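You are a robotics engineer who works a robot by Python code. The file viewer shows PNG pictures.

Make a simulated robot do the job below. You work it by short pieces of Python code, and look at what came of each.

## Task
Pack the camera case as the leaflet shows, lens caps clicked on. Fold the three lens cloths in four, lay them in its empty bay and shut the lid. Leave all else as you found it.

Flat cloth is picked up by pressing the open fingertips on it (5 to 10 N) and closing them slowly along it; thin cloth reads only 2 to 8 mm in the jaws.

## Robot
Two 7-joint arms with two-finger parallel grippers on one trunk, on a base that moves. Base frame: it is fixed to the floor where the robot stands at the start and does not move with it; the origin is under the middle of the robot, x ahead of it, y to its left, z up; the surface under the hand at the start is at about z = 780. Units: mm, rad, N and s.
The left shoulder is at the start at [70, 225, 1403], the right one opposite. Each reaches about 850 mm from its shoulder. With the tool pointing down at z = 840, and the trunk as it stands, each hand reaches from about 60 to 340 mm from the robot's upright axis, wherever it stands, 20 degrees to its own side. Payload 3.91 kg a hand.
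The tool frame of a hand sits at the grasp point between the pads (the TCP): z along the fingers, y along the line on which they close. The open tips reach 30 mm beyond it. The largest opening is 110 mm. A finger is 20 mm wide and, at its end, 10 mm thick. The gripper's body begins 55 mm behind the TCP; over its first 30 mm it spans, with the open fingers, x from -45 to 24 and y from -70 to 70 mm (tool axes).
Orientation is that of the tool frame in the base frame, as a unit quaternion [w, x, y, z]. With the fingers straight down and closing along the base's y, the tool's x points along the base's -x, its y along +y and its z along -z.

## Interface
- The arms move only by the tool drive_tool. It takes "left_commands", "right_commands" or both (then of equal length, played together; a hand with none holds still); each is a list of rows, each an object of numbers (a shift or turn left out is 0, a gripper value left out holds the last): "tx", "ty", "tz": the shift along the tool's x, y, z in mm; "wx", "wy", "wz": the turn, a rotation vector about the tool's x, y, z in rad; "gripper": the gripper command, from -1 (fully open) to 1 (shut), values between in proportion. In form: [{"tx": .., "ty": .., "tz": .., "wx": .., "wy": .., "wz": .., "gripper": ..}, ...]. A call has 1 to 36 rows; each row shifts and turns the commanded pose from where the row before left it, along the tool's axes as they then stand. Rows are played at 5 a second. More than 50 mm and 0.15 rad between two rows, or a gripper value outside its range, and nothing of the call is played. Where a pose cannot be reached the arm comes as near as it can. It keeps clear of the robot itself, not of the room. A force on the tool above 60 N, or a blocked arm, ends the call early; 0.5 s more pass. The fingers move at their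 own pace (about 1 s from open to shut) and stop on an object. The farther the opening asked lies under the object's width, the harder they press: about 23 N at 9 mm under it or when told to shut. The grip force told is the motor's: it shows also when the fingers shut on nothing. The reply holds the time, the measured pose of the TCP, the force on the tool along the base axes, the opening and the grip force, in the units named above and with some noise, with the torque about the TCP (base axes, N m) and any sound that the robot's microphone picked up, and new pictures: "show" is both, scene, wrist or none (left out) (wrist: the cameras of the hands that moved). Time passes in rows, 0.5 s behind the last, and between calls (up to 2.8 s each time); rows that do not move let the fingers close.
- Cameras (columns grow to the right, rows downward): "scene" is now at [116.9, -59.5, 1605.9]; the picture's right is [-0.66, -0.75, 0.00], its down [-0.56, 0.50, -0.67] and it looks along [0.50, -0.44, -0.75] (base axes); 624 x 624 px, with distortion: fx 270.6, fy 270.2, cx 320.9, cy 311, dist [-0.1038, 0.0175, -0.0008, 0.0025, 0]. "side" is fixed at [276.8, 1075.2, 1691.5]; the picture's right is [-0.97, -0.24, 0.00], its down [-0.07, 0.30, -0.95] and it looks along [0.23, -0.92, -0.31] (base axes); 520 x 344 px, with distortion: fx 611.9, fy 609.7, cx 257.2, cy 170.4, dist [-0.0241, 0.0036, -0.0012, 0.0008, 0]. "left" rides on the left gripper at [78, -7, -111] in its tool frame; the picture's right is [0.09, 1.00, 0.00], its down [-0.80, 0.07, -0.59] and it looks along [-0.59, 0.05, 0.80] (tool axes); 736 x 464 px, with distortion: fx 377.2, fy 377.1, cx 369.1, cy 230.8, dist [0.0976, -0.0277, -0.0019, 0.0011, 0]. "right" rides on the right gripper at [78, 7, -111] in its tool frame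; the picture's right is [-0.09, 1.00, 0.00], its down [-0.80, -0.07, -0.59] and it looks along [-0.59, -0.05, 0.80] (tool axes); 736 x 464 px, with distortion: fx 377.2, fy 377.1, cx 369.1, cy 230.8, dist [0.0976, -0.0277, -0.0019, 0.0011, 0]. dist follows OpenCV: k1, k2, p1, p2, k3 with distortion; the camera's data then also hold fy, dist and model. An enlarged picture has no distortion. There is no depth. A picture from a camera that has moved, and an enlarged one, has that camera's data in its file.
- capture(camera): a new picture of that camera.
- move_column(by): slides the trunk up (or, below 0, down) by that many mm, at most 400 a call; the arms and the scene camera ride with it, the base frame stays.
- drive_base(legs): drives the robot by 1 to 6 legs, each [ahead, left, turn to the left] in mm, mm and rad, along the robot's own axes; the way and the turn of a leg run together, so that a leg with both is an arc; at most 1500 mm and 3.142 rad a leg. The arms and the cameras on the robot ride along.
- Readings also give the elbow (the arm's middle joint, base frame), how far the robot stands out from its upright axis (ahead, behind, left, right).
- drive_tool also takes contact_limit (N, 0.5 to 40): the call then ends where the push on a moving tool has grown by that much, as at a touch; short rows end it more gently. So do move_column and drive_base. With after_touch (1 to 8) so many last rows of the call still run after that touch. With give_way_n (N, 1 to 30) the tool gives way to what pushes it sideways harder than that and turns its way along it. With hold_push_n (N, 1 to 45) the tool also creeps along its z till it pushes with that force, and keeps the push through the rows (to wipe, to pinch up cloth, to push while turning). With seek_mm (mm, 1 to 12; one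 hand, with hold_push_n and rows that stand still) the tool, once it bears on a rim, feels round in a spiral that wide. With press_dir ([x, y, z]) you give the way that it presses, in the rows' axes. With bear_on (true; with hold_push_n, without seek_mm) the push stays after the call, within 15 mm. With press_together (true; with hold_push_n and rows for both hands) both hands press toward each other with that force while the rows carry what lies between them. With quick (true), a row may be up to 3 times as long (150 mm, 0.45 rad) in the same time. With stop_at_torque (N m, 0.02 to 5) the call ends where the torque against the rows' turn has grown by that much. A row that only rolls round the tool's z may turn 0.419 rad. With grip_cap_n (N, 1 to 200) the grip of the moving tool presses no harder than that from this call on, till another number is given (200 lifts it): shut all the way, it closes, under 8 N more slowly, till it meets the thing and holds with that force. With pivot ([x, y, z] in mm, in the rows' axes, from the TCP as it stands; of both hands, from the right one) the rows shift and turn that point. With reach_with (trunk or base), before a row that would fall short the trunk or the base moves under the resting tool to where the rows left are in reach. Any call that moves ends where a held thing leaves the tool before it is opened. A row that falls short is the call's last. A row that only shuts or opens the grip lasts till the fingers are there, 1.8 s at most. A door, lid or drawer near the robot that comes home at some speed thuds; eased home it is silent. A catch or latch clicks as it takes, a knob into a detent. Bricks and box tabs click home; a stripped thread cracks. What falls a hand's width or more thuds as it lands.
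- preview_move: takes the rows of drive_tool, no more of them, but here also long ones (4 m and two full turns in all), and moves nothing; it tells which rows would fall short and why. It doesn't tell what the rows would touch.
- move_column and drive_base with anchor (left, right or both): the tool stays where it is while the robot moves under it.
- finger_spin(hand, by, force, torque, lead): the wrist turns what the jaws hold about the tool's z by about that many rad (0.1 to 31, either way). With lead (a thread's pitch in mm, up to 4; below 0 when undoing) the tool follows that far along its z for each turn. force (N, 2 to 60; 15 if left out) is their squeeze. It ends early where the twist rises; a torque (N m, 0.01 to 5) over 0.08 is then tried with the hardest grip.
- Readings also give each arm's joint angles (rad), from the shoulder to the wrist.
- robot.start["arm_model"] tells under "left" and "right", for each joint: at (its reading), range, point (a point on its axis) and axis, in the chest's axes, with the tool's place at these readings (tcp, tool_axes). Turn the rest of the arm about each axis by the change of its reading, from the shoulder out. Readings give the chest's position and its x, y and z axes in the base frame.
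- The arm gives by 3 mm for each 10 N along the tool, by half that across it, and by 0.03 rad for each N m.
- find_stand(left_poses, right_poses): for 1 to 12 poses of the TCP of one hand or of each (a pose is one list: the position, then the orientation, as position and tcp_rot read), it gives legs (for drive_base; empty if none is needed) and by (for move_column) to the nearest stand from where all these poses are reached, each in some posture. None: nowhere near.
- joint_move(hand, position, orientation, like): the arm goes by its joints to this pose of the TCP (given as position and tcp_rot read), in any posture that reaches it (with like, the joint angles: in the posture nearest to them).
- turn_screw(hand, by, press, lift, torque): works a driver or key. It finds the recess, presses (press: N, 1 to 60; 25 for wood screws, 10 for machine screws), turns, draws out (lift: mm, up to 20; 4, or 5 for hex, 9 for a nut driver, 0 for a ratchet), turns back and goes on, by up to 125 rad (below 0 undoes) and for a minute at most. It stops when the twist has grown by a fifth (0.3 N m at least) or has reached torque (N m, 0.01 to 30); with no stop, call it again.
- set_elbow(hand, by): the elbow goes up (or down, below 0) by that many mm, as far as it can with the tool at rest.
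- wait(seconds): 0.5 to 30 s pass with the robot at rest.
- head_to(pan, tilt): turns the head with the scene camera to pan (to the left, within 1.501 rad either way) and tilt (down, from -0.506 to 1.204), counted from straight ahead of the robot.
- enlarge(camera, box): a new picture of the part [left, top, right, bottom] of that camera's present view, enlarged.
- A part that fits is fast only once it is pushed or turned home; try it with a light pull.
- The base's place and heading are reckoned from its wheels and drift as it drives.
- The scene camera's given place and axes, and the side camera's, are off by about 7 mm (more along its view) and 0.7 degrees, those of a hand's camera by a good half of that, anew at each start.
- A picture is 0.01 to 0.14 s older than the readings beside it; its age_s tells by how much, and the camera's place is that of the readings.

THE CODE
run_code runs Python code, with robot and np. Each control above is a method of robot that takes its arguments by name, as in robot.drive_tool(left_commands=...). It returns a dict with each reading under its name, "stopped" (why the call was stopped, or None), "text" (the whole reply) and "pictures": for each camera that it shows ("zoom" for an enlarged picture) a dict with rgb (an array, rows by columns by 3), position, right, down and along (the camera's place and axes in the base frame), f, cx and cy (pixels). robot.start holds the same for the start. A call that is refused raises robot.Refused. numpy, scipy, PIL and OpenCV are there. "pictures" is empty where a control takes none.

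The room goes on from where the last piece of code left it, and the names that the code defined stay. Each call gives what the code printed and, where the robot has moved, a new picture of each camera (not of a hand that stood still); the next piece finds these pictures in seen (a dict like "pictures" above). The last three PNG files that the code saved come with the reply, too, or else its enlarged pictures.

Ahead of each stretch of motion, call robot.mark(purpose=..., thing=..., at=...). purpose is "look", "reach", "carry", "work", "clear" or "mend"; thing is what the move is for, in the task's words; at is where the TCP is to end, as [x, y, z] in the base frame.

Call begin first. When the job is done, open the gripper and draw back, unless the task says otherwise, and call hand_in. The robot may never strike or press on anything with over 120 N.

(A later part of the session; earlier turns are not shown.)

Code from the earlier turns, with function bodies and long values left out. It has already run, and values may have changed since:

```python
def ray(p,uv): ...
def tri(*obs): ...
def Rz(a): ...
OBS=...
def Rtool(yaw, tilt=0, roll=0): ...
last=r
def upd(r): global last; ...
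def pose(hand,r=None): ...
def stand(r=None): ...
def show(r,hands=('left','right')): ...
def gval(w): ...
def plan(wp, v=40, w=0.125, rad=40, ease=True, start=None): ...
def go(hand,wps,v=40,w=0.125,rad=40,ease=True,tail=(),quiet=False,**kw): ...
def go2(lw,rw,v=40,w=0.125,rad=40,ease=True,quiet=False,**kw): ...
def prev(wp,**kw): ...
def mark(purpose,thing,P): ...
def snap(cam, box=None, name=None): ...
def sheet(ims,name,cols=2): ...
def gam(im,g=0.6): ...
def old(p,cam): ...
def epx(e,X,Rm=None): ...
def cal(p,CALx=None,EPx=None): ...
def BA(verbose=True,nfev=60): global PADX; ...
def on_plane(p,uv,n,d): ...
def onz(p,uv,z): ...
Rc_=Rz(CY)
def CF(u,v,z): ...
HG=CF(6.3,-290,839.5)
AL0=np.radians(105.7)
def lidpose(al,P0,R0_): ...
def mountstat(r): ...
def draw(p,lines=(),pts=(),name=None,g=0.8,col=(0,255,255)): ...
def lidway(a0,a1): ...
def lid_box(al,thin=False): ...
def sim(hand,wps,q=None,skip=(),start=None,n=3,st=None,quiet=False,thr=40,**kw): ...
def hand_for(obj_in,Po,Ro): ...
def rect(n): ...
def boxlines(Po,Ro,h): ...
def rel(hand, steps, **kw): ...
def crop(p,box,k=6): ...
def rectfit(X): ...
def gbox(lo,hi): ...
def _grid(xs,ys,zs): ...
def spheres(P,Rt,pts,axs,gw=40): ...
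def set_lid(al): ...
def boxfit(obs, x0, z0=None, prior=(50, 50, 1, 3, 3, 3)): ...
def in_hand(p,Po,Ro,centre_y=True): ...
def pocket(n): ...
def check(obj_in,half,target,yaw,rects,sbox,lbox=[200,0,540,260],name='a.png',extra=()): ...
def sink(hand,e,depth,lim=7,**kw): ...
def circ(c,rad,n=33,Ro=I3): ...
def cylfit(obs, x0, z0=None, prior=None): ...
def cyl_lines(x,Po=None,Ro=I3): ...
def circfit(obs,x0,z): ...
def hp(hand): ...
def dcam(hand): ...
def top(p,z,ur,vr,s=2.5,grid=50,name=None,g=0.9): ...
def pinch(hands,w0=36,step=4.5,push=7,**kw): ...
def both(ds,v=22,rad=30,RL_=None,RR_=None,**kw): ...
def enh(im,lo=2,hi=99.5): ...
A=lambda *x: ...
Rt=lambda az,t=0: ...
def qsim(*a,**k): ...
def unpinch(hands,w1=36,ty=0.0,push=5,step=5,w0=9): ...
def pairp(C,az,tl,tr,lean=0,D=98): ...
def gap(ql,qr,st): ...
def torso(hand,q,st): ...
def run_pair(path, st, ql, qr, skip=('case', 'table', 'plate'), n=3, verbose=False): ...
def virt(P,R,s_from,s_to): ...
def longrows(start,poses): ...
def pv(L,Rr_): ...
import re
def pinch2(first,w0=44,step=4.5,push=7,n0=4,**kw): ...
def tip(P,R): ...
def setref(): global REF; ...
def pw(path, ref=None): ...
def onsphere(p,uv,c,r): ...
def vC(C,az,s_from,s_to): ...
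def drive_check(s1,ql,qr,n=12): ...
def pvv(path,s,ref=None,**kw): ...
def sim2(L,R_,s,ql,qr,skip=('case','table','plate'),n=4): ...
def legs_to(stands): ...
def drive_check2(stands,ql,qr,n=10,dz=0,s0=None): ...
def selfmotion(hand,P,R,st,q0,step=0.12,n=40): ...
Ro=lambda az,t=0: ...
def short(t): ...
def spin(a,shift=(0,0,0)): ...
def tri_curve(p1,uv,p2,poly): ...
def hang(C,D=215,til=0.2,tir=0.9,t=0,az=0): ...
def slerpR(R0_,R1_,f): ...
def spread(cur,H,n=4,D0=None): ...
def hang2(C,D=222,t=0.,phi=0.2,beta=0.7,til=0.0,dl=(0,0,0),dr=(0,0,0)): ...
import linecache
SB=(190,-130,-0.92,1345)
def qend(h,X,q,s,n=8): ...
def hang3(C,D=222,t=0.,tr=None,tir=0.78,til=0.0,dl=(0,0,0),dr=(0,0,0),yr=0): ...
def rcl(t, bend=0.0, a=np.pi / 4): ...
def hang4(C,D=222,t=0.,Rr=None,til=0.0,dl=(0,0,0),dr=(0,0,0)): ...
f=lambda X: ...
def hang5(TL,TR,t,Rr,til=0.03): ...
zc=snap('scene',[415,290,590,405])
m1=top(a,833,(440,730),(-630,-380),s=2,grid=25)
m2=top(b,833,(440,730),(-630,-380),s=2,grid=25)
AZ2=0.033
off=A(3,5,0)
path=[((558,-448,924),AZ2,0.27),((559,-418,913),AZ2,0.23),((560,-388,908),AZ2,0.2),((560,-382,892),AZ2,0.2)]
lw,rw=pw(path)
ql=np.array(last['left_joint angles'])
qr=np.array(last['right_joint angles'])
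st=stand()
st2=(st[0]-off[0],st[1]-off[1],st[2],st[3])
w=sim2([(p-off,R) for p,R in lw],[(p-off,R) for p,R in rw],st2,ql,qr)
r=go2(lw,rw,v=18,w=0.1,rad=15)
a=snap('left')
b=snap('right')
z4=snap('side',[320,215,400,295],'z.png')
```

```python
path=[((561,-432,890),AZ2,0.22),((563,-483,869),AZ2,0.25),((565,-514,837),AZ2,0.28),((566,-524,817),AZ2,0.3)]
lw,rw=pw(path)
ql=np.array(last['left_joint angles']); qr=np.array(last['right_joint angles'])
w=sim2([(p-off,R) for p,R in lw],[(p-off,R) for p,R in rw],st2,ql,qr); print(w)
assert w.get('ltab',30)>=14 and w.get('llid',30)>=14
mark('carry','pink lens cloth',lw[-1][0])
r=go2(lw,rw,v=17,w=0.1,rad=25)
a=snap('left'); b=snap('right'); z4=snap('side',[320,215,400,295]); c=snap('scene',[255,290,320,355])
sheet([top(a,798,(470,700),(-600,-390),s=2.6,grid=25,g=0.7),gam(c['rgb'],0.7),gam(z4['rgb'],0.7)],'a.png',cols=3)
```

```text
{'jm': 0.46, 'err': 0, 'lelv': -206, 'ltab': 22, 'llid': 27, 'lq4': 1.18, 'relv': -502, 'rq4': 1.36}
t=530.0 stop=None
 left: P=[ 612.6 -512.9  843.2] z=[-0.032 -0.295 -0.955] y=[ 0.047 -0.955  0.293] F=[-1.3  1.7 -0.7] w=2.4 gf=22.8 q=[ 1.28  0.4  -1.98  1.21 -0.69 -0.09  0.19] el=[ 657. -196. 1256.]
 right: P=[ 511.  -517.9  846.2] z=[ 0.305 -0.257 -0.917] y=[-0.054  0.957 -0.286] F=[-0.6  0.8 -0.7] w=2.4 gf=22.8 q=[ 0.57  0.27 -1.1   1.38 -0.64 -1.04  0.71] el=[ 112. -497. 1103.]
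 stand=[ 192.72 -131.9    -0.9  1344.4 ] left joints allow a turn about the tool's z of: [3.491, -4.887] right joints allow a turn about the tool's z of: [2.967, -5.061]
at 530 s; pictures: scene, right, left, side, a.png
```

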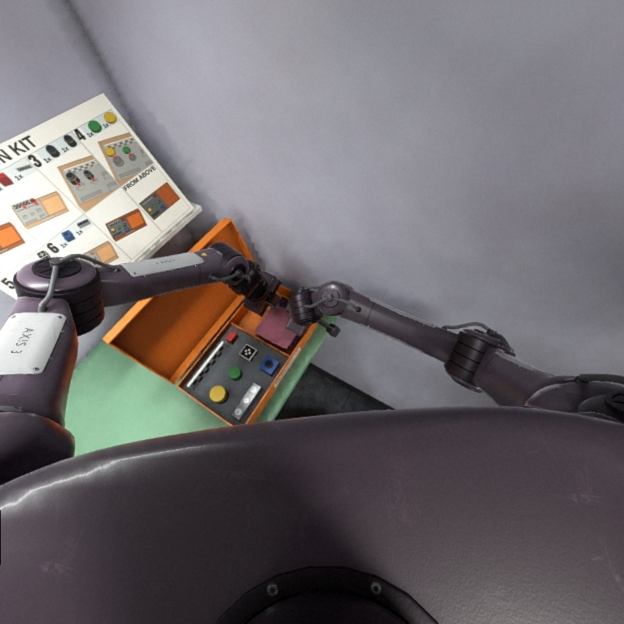

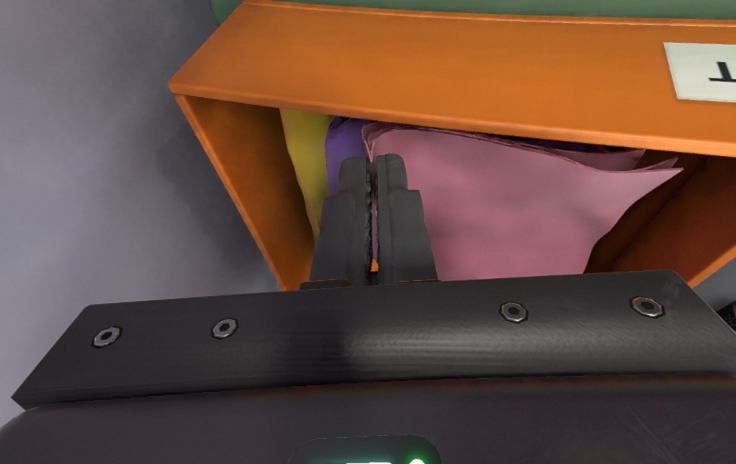

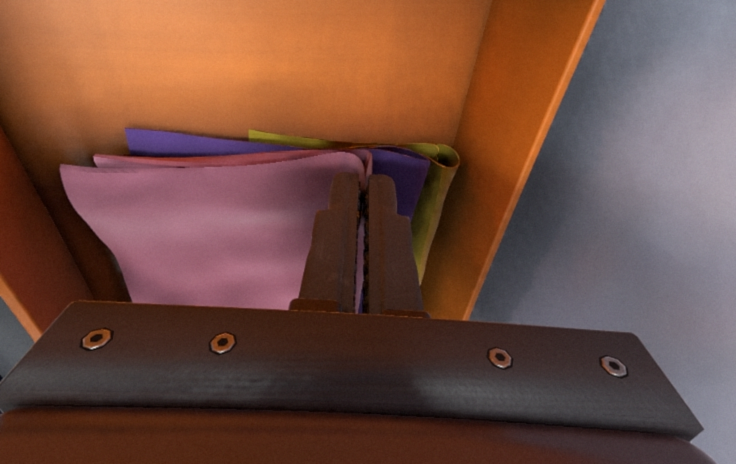

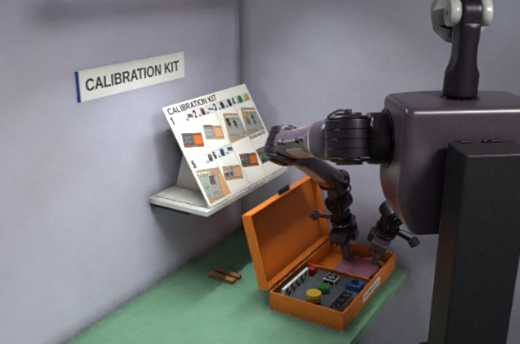

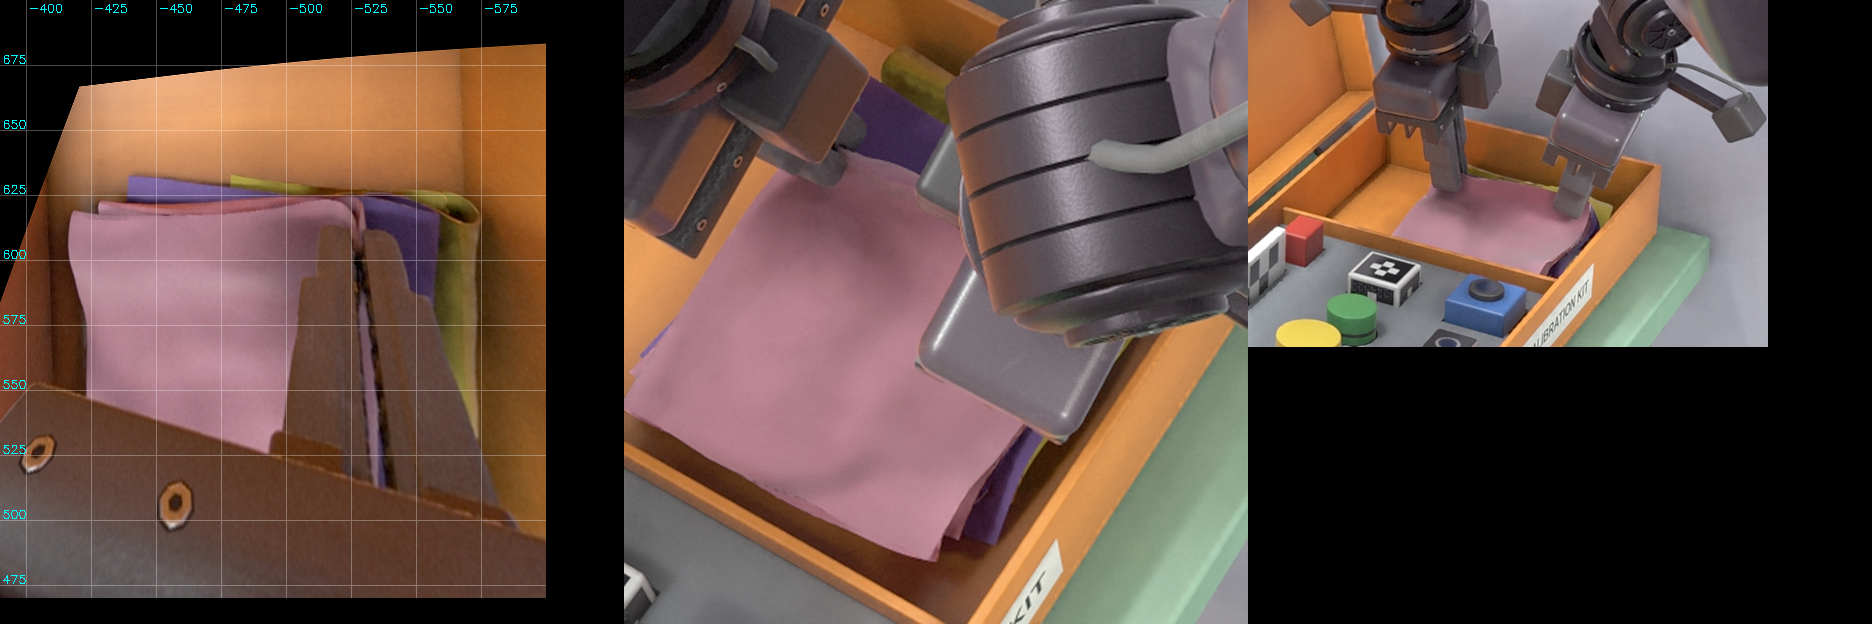

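```python
srcs=[k for k in linecache.cache if k.startswith('code')]
s1=snap('side',[262,165,332,212]); 
ims=[gam(s1['rgb'],0.6)]
for nm in ('Sc','zc'):
    ims.append(gam(globals()[nm]['rgb'],0.7))
s2=snap('side',[335,265,405,330]); ims.append(gam(s2['rgb'],0.7))
sheet(ims,'a.png')
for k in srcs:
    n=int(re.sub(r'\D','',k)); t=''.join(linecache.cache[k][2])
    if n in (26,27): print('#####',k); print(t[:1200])
```

```text
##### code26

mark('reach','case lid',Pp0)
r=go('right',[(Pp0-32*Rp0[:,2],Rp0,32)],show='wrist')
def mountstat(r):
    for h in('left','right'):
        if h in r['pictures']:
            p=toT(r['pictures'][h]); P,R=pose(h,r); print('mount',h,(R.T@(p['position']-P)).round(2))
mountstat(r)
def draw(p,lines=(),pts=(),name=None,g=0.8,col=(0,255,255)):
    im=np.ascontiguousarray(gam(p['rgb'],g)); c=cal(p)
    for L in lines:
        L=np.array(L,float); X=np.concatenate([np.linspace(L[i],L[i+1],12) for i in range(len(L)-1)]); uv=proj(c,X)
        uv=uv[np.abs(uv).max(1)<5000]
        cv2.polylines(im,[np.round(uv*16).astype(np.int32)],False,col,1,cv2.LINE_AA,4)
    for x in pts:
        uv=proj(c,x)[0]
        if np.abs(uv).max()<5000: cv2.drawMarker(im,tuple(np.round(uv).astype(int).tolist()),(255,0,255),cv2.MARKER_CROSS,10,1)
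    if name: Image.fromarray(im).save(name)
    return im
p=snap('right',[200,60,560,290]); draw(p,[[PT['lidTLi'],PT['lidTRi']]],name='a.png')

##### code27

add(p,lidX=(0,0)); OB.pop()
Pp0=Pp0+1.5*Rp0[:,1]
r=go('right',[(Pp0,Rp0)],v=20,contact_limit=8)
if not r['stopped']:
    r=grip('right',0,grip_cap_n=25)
at 530 s; pictures: a.png
```

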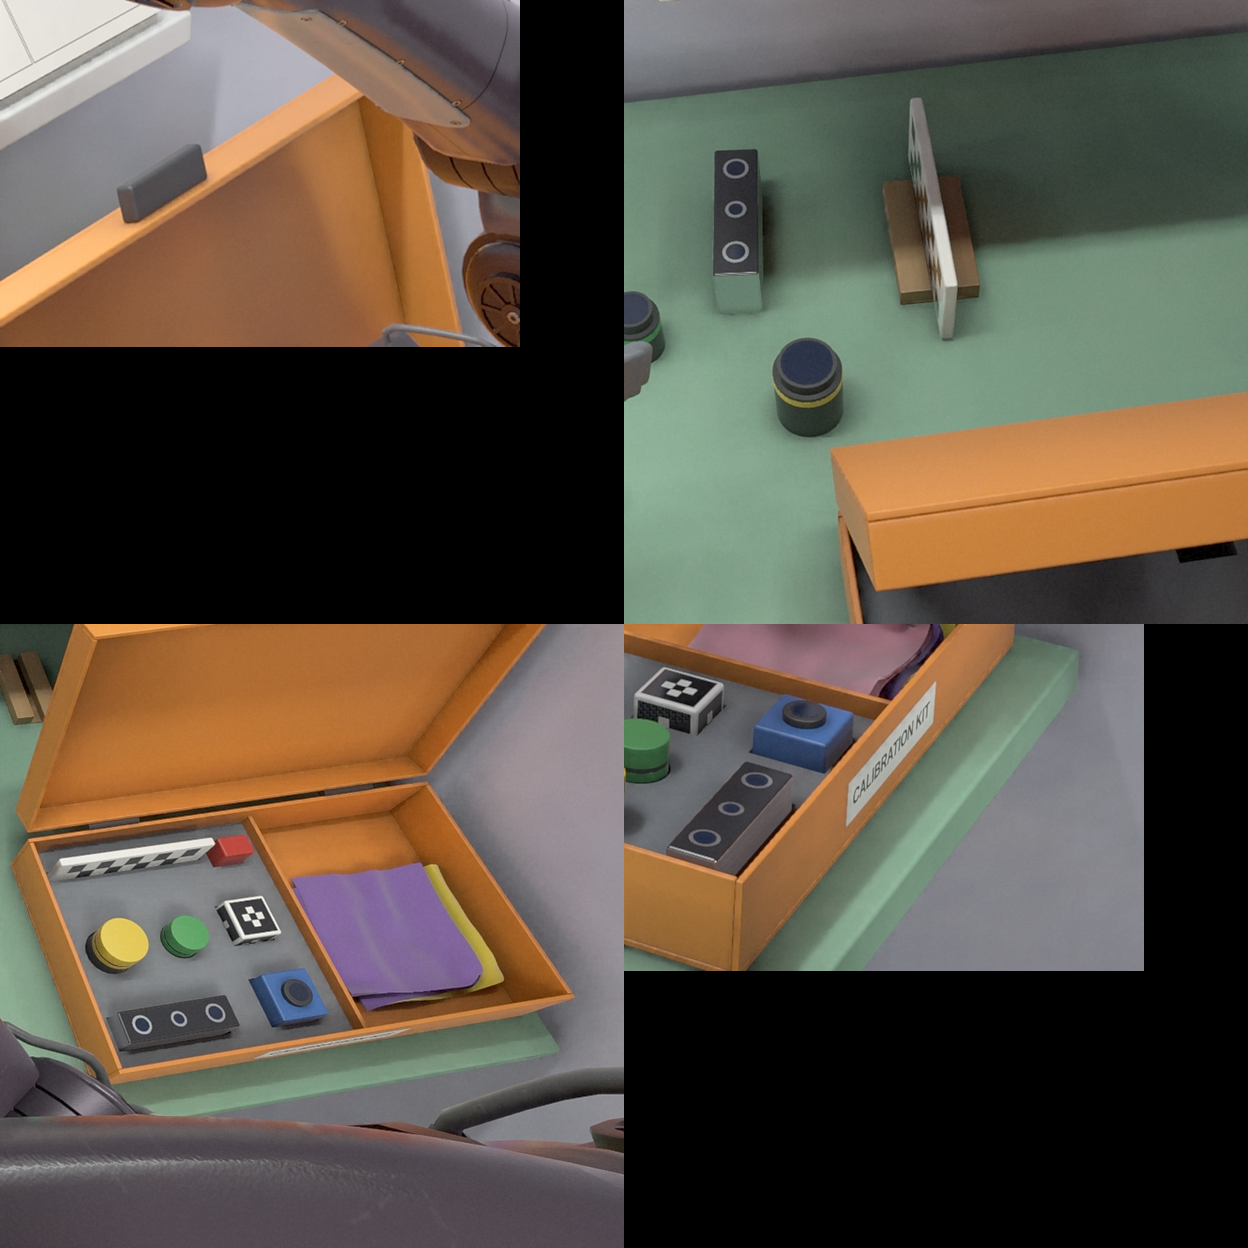

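```python
lw,rw=pw([((566,-530,811),AZ2,0.28)])
mark('carry','pink lens cloth',lw[0][0])
r=go2(lw,rw,v=8,quiet=True,contact_limit=6); print(r['stopped'])
path=[((566,-540,813),AZ2,0.28),((566,-541,838),AZ2,0.28),((559,-520,888),AZ2,0.28),((545,-470,935),AZ2-0.05,0.22)]
lw,rw=pw(path)
mark('clear','pink lens cloth',lw[-1][0])
rows=[dict(gripper=gval(10)),{},{}]
r=upd(robot.drive_tool(left_commands=rows,right_commands=rows))
r=go2(lw,rw,v=[6,15,30,35],w=0.1,rad=8)
a=snap('left'); b=snap('right'); z4=snap('side',[320,215,400,295])
sheet([top(a,803,(470,700),(-600,-390),s=2.6,grid=25,g=0.7),top(b,803,(470,700),(-600,-390),s=2.6,grid=25,g=0.7),gam(z4['rgb'],0.7)],'a.png',cols=3)
```

```text
None
t=535.2 stop=None
 left: P=[ 592.1 -463.4  962.9] z=[-0.042 -0.224 -0.974] y=[ 0.003 -0.975  0.224] F=[-1.4  2.3  0.2] w=9.1 gf=0.0 q=[ 1.54  0.6  -1.94  1.66 -0.96 -0.11  0.36] el=[ 693. -153. 1330.]
 right: P=[ 490.1 -461.7  964.7] z=[ 0.286 -0.199 -0.938] y=[-0.014  0.977 -0.211] F=[-1.4 -0.  -1.3] w=9.1 gf=0.1 q=[ 0.21 -0.06 -0.49  1.72 -1.21 -1.6   0.76] el=[ 128. -372. 1057.]
 stand=[ 192.72 -131.9    -0.9  1345.2 ] left joints allow a turn about the tool's z of: [3.665, -2.793] right joints allow a turn about the tool's z of: [4.363, -4.014]
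at 535 s; pictures: scene, right, left, side, a.png
```

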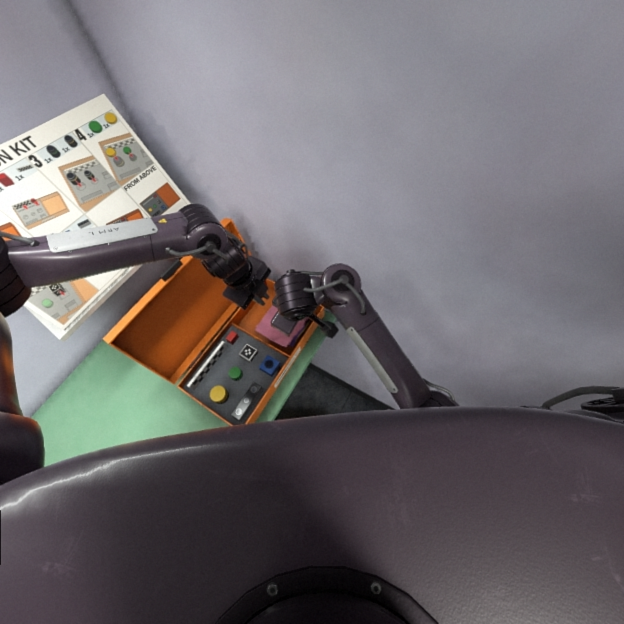

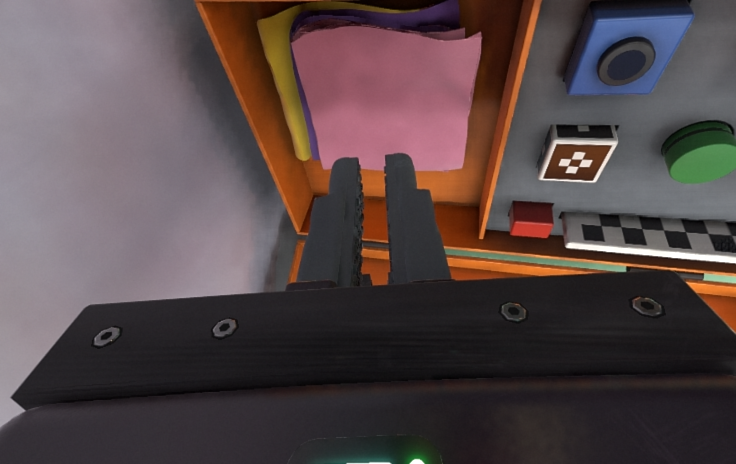

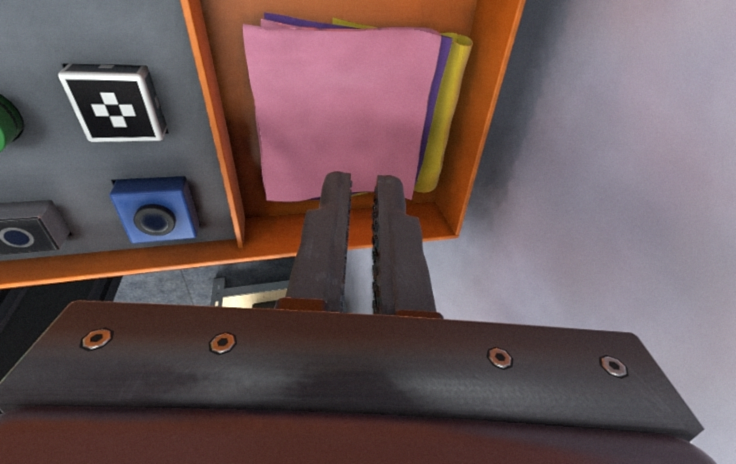

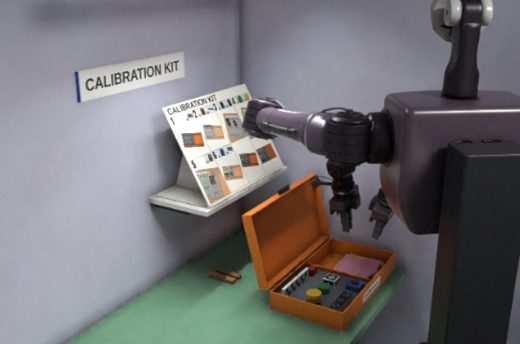

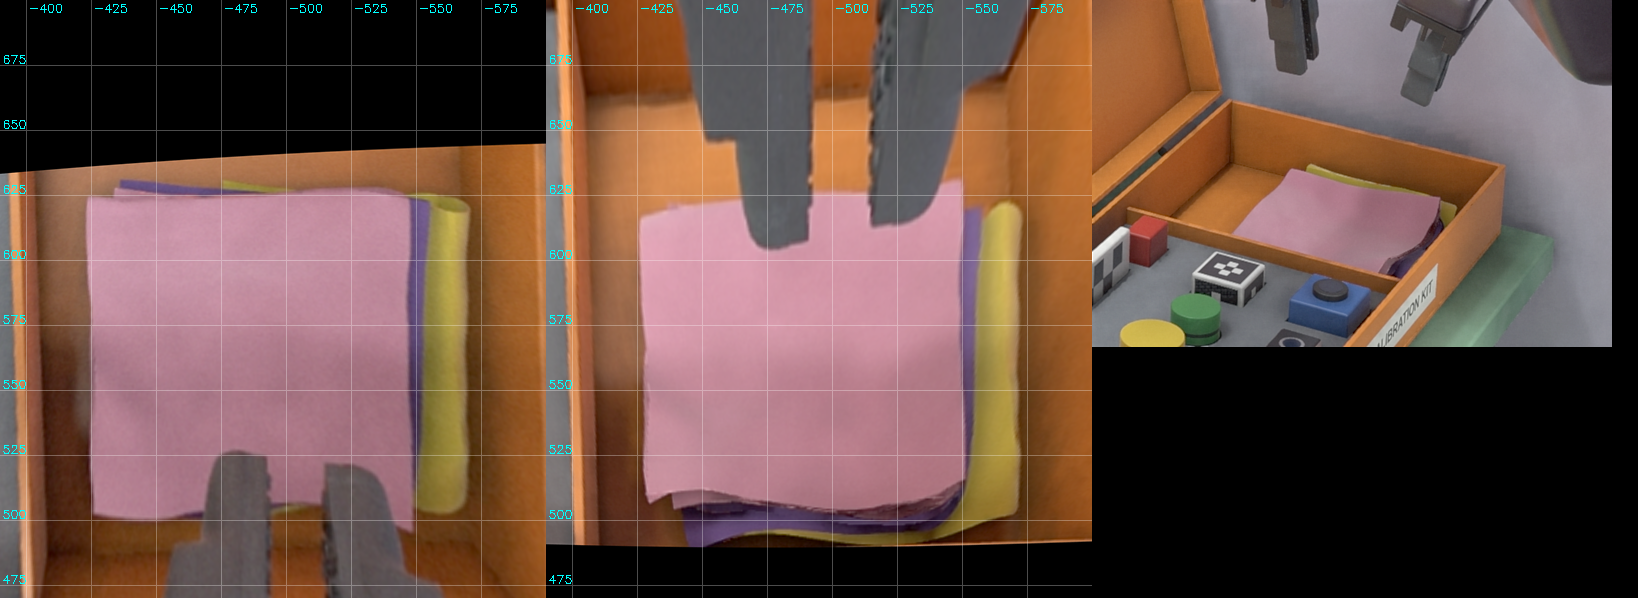

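```python
c1=snap('scene',[150,245,200,295]); s1=snap('side',[270,175,302,200])
sheet([gam(c1['rgb'],0.6),gam(s1['rgb'],0.6)],'a.png')
zc=snap('scene',[165,265,340,430]); top(zc,833,(440,730),(-630,-140),s=2.2,grid=25,name='t.png')
print(HG,Rc_@A(0,1,0),CF(6.3,-205.5,839.5))
```

```text
[ 698.31869755 -469.23962739  839.5       ] [-0.01799903  0.999838    0.        ] [ 696.79777968 -384.75331602  839.5       ]
at 535 s; pictures: a.png, t.png
```

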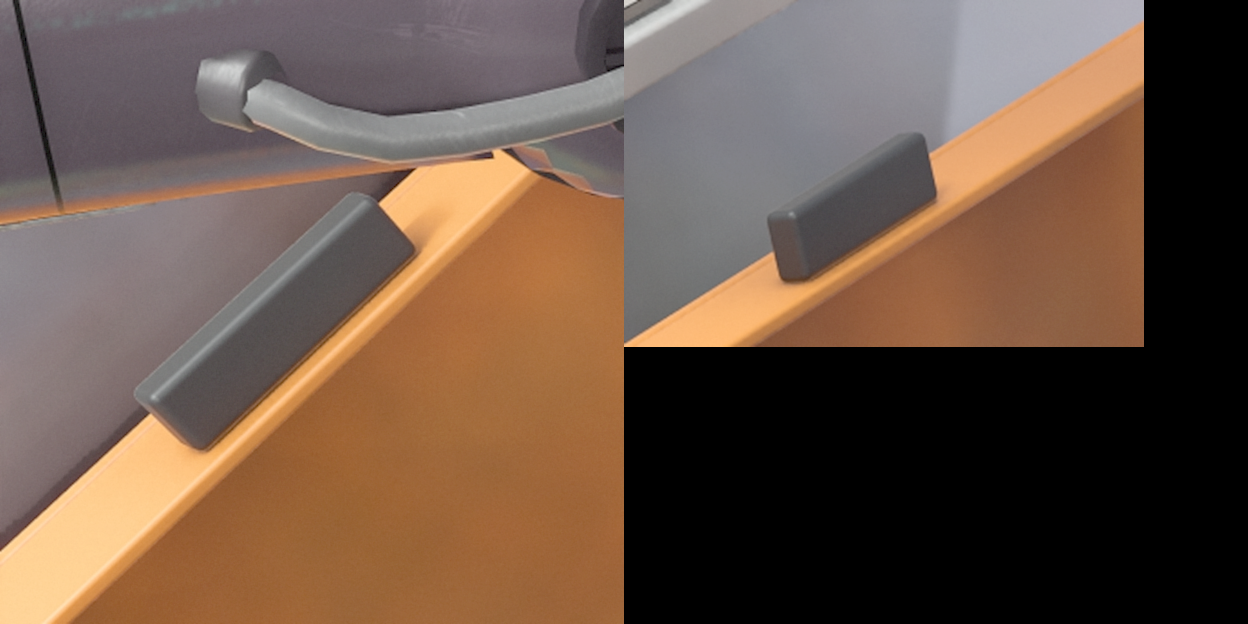

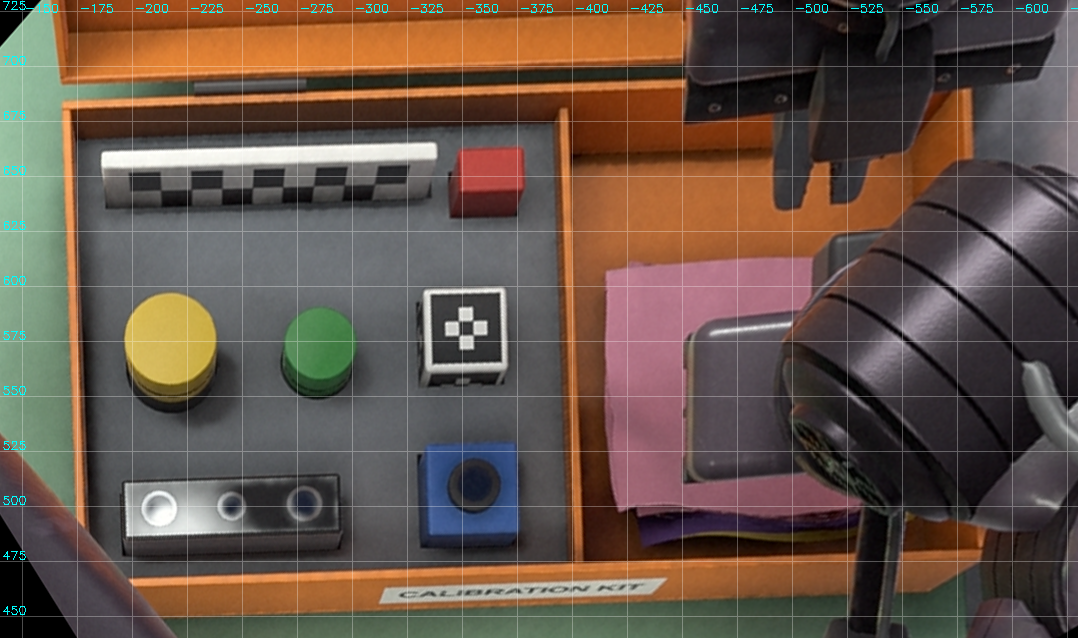

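```python
CY=0.036; Rc_=Rz(CY)
def CF(u,v,z): return np.array([684.,-168.5,0])+Rc_@np.array([u,v,z])
HG=CF(6.3,-205.5,839.5)
def lidax(al): return Rc_@np.array([-np.cos(al),0,np.sin(al)]),Rc_@np.array([np.sin(al),0,np.cos(al)])
d0,n0=lidax(AL0); yv=Rc_[:,1]
LF=lambda X,al=AL0: np.array([(X-HG)@lidax(al)[0],(X-HG)@yv,(X-HG)@lidax(al)[1]]).round(1)
for nm,uv in (('top front L',(155,403)),('top front R',(372,198)),('base L',(203,451)),('base R',(417,251))):
    print(nm,LF(on_plane(c1,uv,n0,HG@n0+0)))
for uv in [(70,620),(300,402),(525,190)]: print('rim outer',LF(on_plane(c1,uv,n0,HG@n0-5)))
print('tri',[LF(tri((cal(c1),u1),(cal(s1),u2))[0]) for u1,u2 in (((155,403),(171,214)),((372,198),(299,135)),((203,451),(184,281)),((417,251),(313,198)),((135,393),(143,213)))])
set_lid(AL0); OBS['tab']=(HG+d0*226+n0*4,(5,30,10),OBS['lid'][2])
def tabpose(al,alpha,rd=229,rn=4,px=5,pz=5,v=0):
    d,n=lidax(al); X=HG+d*rd+n*rn+yv*v; R=Rtool(CY,np.pi/2-alpha)
    return X-R@A(px,0,30-pz),R
st=stand(); ql=np.array(last['left_joint angles']); qr=np.array(last['right_joint angles'])
Pg,Rg=tabpose(AL0,0.45); print(Pg)
Pl,Rl=pose('left'); Pr,Rr=pose('right')
Rpark=Rtool(-2.2,0.1)
lw=[(A(575,-330,985),slerpR(Rl,Rpark,0.3)),(A(555,-130,1010),slerpR(Rl,Rpark,0.8)),(A(560,-20,1010),Rpark)]
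rw=[(A(485,-470,990),slerpR(Rr,Rg,0.3)),(A(560,-430,1070),slerpR(Rr,Rg,0.8),76),(Pg-60*Rg[:,2]+A(0,0,0),Rg)]
prev({'left':lw,'right':rw},v=32,w=0.12); print(sim2(lw,rw,st,ql,qr,skip=('plate',)))
arc=[tabpose(np.radians(a_),0.45-0.2*(1-a_/105.7)) for a_ in (105.7,90,70,50,30,15,0)]
print(short(pv([x[:2] for x in lw]+[lw[-1][:2]]*7,[x[:2] for x in rw]+arc)))
print(sim2([],rw+arc,st,ql,qr,skip=('plate','lid','lidL','lidR','lidT','lidB','tab')))
```

```text
top front L [232.9  28.5  -0. ]
top front R [233.6 -30.6   0. ]
base L [219.2  28.7  -0. ]
base R [219.  -30.3   0. ]
rim outer [215.6  70.   -5. ]
rim outer [215.6   9.6  -5. ]
rim outer [215.4 -54.6  -5. ]
tri [array([240. ,  31.6, -15.8]), array([240.1, -26. , -16.3]), array([225.6,  31.6, -14.7]), array([225.9, -25.7, -16.1]), array([240.7,  31.5,  -9.1])]
[ 743.1447703  -372.00310392 1074.25038201]
17 rows: left hand would fall short: row 11, 12, 13, 14, 17 (row 11: joint 4 at its end (1 is at the shoulder); short by 21.0 mm and 0.052 rad; the last pose is in reach with the trunk moved by 50.0 mm; with reach_with the robot looks for a place from which the rows are in reach)
{'jm': 0.0, 'err': 35, 'lelv': -125, 'lq4': 2.51, 'relv': -433, 'rq4': 1.6}
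left : row 2, 3, 4, 5, 6, 7, 8, 9, 10 (row 2: joint 4 at its end ; short by 42.0 mm and 0.087 rad; the last pose is in reach with the trunk moved by 50.0 mm
{'jm': 0.22, 'err': 0, 'lq4': 1.66, 'relv': -433, 'rq4': 1.59}
at 535 s; pictures: scene, side
```

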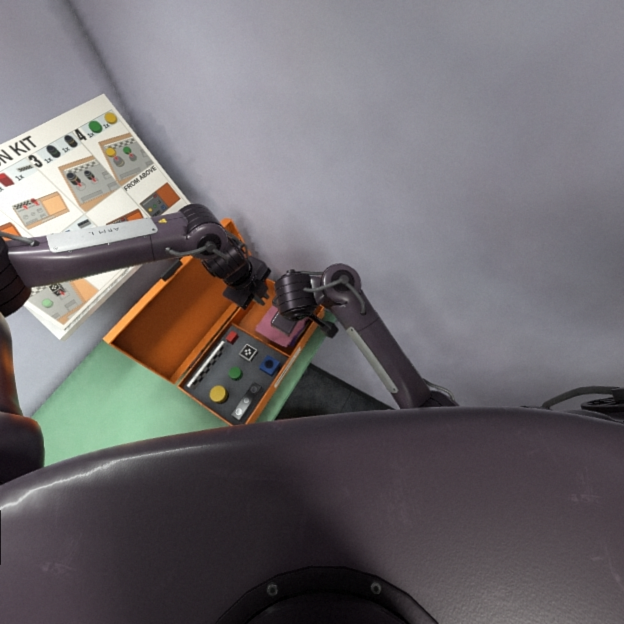

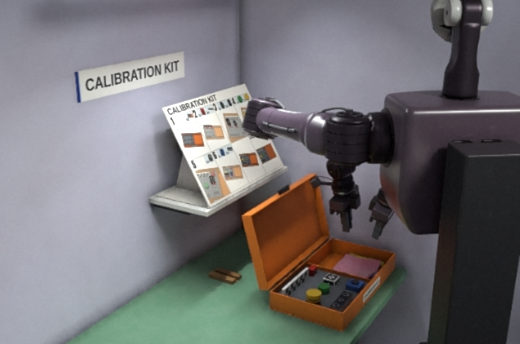

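```python
Rpark=Rtool(-2.5,0.0)
lw=[(A(585,-320,965),slerpR(Rl,Rpark,0.2)),(A(590,-130,950),slerpR(Rl,Rpark,0.7)),(A(620,10,935),Rpark,80)]
rw=[(A(485,-470,990),slerpR(Rr,Rg,0.3)),(A(560,-430,1070),slerpR(Rr,Rg,0.8),78),(Pg-62*Rg[:,2]+A(0,0,0),Rg)]
rows,_=plan({'left':lw,'right':rw},32,0.12,40); t=robot.preview_move(**{h+'_commands':x[:36] for h,x in rows.items()})['text']; print(len(rows['left']),t)
w=sim2(lw,rw,st,ql,qr,skip=('plate',)); print(w)
t2=short(pv([x[:2] for x in lw]+[lw[-1][:2]]*7,[x[:2] for x in rw]+arc)); print(t2)
if 'every' in t and 'every' in t2 and not [k for k in w if 'lid' in k or 'tab' in k or 'shelf' in k]:
    mark('reach','case lid',Pg)
    r=go2(lw,rw,v=32,w=0.12)
    zb=snap('right',[220,20,540,230],'z.png')
```

```text
17 every row is in reach
{'jm': 0.14, 'err': 0, 'lelv': -124, 'lq4': 2.27, 'relv': -433, 'rq4': 1.6}
every row is in reach
t=539.6 stop=None
 left: P=[619.4   9.5 933.9] z=[-0.004 -0.    -1.   ] y=[ 0.6   -0.8   -0.003] F=[-2.1  1.3 -0.1] w=79.8 gf=0.0 q=[ 1.41  2.15 -2.14  2.28 -0.94 -0.36 -0.04] el=[ 523.  232. 1359.]
 right: P=[ 686.3 -375.5 1102.2] z=[ 0.903  0.03  -0.429] y=[-0.034  0.999 -0.001] F=[-1.   2.3  0. ] w=78.4 gf=0.1 q=[ 0.44 -0.06 -0.87  1.62 -0.3  -0.77  0.43] el=[ 170. -413. 1079.]
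 stand=[ 192.72 -131.9    -0.9  1344.5 ] left joints allow a turn about the tool's z of: [2.967, -3.142] right joints allow a turn about the tool's z of: [0.175, -5.061]
at 540 s; pictures: scene, right, left, side, z.png
```

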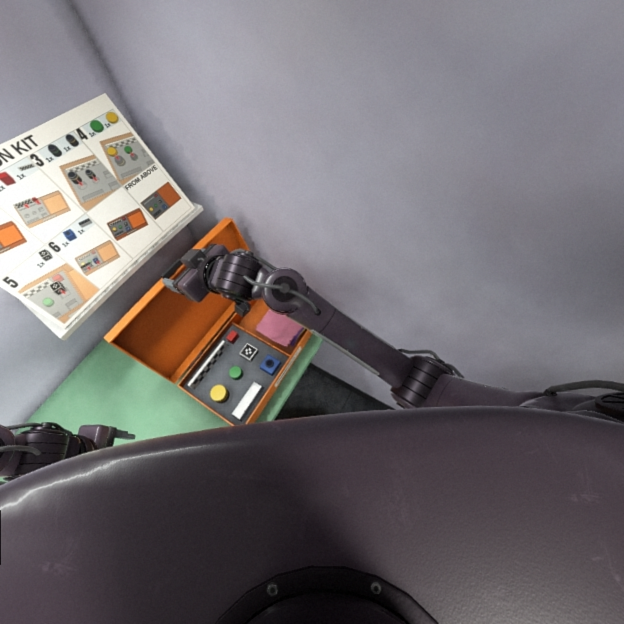

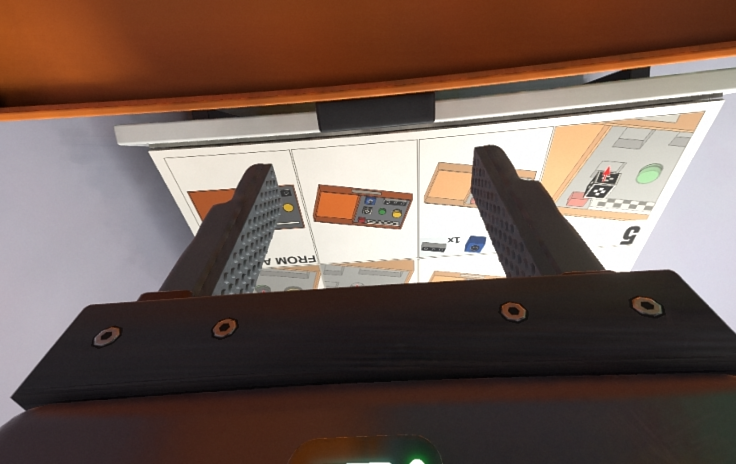

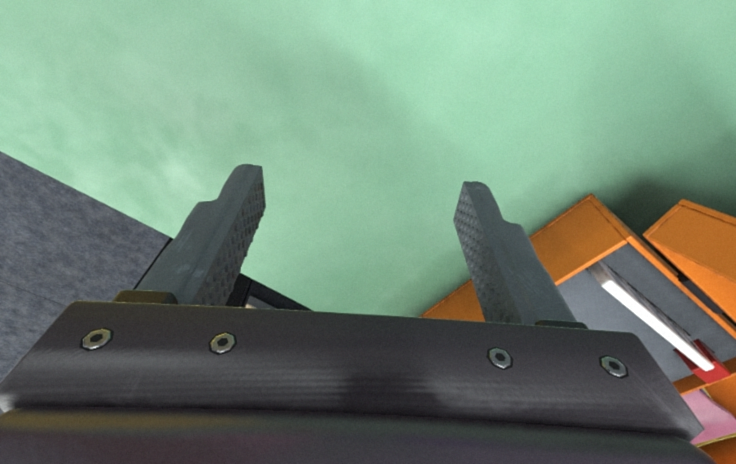

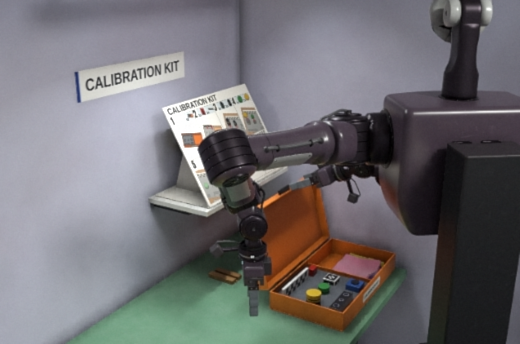

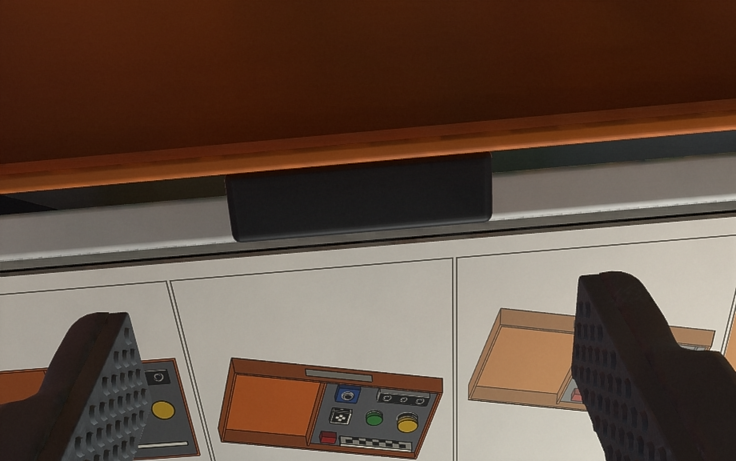

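```python
tl=tri((cal(c1),(153,404)),(cal(zb),(493,220))); tr=tri((cal(c1),(374,196)),(cal(zb),(234,241))); print(tl,tr,LF(tl[0]),LF(tr[0]))
# rim outer edge: plane through the hand camera's line of it, cut by the scene rays
o,da=ray(cal(zb),(0,194)); _,db=ray(cal(zb),(736,129)); nn=np.cross(da,db); nn/=np.linalg.norm(nn)
for uv in [(62,620),(295,400),(520,186)]: X=on_plane(c1,uv,nn,o@nn); print('rim',X,LF(X))
c2=snap('scene',[160,355,210,405]); c3=snap('scene',[95,315,145,365]); a=snap('left',[560,170,736,300]); c4=snap('scene',[205,200,255,250])
sheet([gam(c2['rgb'],0.7),gam(c3['rgb'],0.7),gam(a['rgb'],0.8),gam(c4['rgb'],0.7)],'a.png')
```

```text
(array([ 758.2, -342.2, 1065.2]), [0.1, 0.1]) (array([ 761.3, -402.1, 1065.1]), [0.2, 0.2]) [233.9  29.2  -1.8] [234.1 -30.7  -0.8]
rim [ 746.7 -300.5 1051.7] [218.2  71.3  -7.7]
rim [ 748.8 -361.1 1051.6] [218.1  10.7  -7.8]
rim [ 751.4 -425.2 1051.6] [218.2 -53.5  -7.5]
at 540 s; pictures: a.png
```

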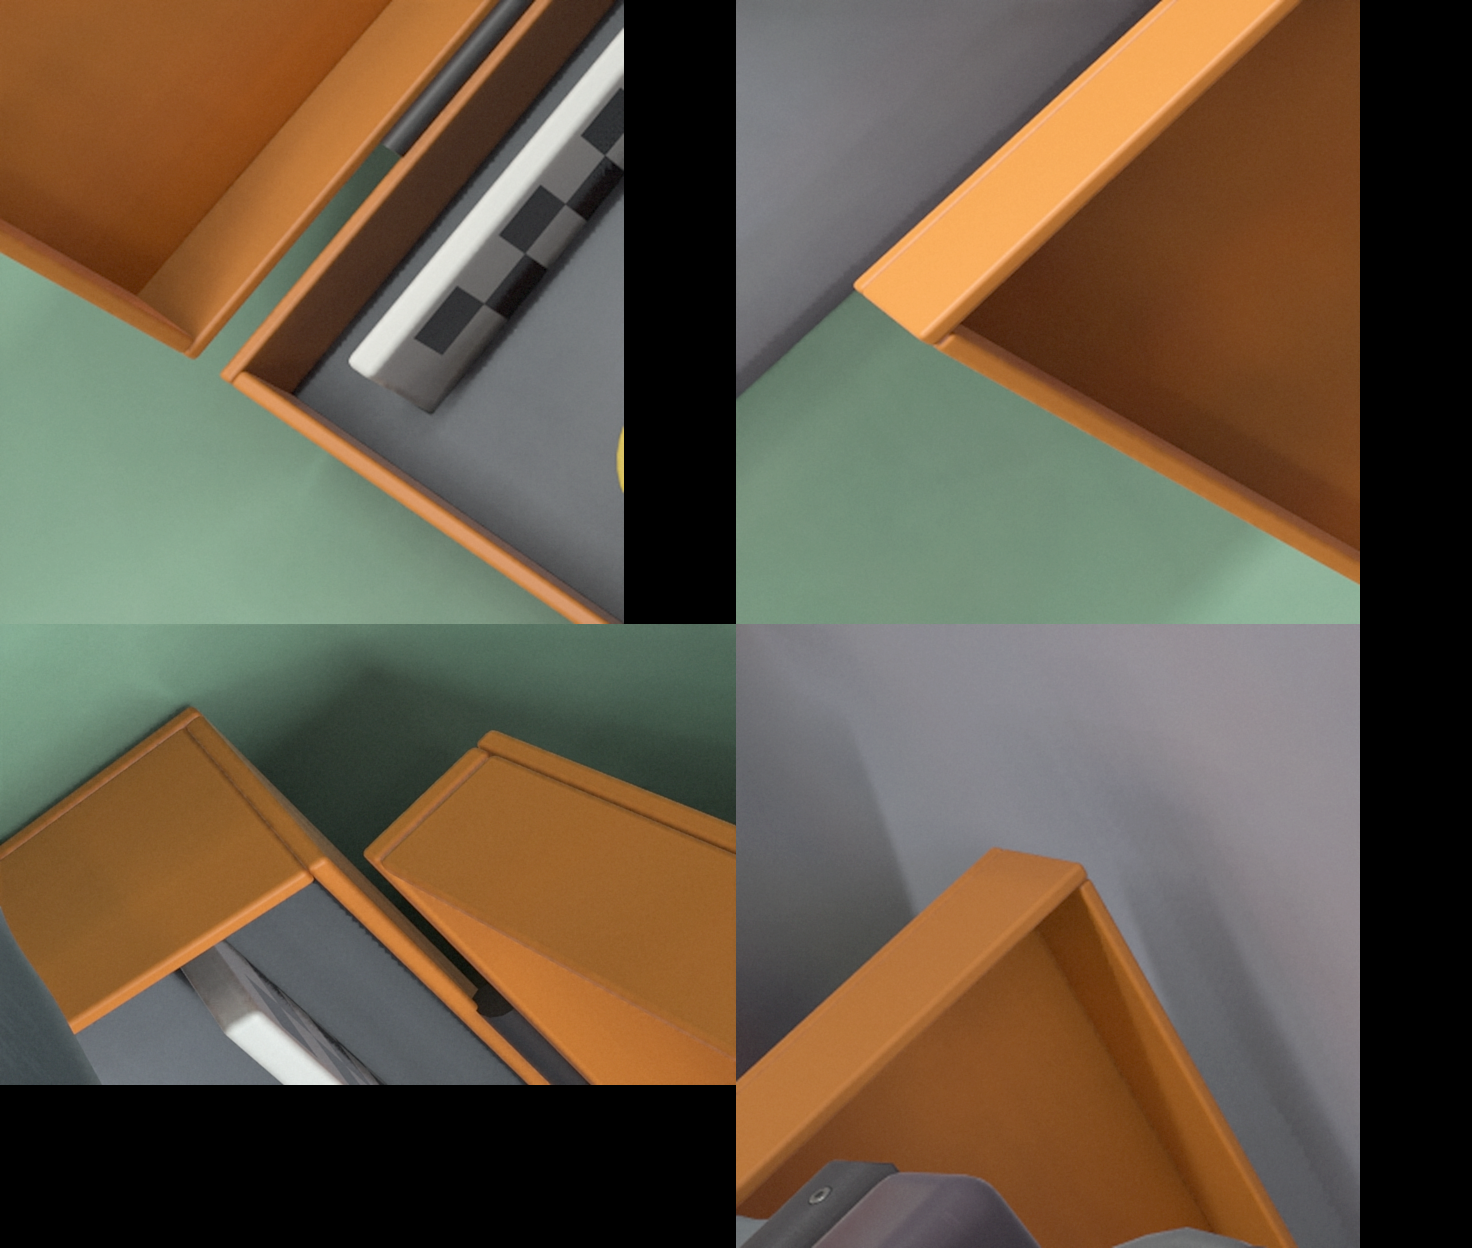

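```python
Cb,e1=tri((cal(c2),(223,378)),(cal(a),(325,234))); Lb,e2=tri((cal(c2),(192,358)),(cal(a),(365,230))); Hc,e3=tri((cal(c2),(391,149)),(cal(a),(494,375)))
Lt=on_plane(c3,(194,343),nn,o@nn); Lt2=on_plane(c4,(1085-736,868-624),nn,o@nn)
print(Cb,e1,Lb,e2,Hc,e3,Lt,Lt2)
print('yaw',np.arctan2(Lt2[0]-Lt[0],Lt[1]-Lt2[1]),'centre',(Lt+Lt2)/2)
loc=lambda X:Rc_.T@(X-HG)
cb,lb,lt,hc=[loc(x)[[0,2]] for x in (Cb,Lb,Lt,Hc)]
dd=lt-lb; al=np.arctan2(dd[1],-dd[0]); print('len',np.linalg.norm(dd),'angle',np.degrees(al),'cb',cb,'lb',lb,'hinge cyl',hc)
Rm=np.array([[np.cos(al),np.sin(al)],[-np.sin(al),np.cos(al)]])
for gap in (0,1):
    h=np.linalg.solve(np.eye(2)-Rm,lb-Rm@(cb+[0,gap])); print('hinge',h.round(1))
print('front wall',[onz(cal(zc),uv,Cb[2]) for uv in []])
```

```text
[ 680.1 -168.1  835.8] [0.4, 0.4] [ 686.  -167.7  840.8] [1.1, 1.1] [ 686.1 -227.9  836.2] [1.3, 1.3] [ 741.4 -166.8 1051.8] [ 756.5 -577.  1051.5]
yaw 0.036794697727078676 centre [ 748.95 -371.9  1051.65]
len 218.15080094993786 angle 104.71058963799473 cb [-10.18307618  -3.7       ] lb [-4.27250208  1.3       ] hinge cyl [-6.33929879 -3.3       ]
hinge [-5.3 -3.5]
hinge [-5.7 -3. ]
front wall []
at 540 s; pictures: none, as the robot has not moved
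```

```python
HG=HG+Rc_@A(-5.5,0,-3.3); AL0=np.radians(104.7)
print(LF(tl[0],AL0),LF(tr[0],AL0),LF(Lt,AL0))
vt=float((LF(tl[0],AL0)[1]+LF(tr[0],AL0)[1])/2)
alf=lambda a_: 0.15+0.30*a_/104.7
TP=lambda a_: tabpose(np.radians(a_),alf(a_),rd=233.5,rn=10,v=vt)
Pg,Rg=TP(104.7); print(Pg,tip(Pg,Rg))
print(short(robot.preview_move(right_commands=longrows(pose('right'),[TP(a_) for a_ in (104.7,90,70,50,30,15,0)]))['text']))
mark('reach','case lid',Pg)
r=go('right',[(Pg-22*Rg[:,2]+A(0,0,1),Rg),(Pg,Rg)],v=[16,9],rad=10)
zb=snap('right',[200,70,560,260],'z.png'); c1b=snap('scene',[145,240,205,300],'c.png')
```

```text
[238.5  29.2   6.8] [238.7 -30.7   7.7] [222.9 205.1   0.1]
[ 740.78020351 -372.83875138 1074.89581469] [ 767.77611378 -371.86647855 1061.84684867]
every row is in reach
t=541.5 stop=None
 right: P=[ 740.7 -372.5 1075.1] z=[ 0.9    0.03  -0.434] y=[-0.033  0.999  0.001] F=[0.6 2.7 2.2] w=78.4 gf=0.0 q=[ 0.58 -0.15 -0.96  1.34 -0.23 -0.63  0.48] el=[ 214. -421. 1106.]
 stand=[ 192.72 -131.9    -0.9  1345.  ] right joints allow a turn about the tool's z of: [0.0, -4.014]
at 542 s; pictures: scene, right, side, z.png, c.png
```

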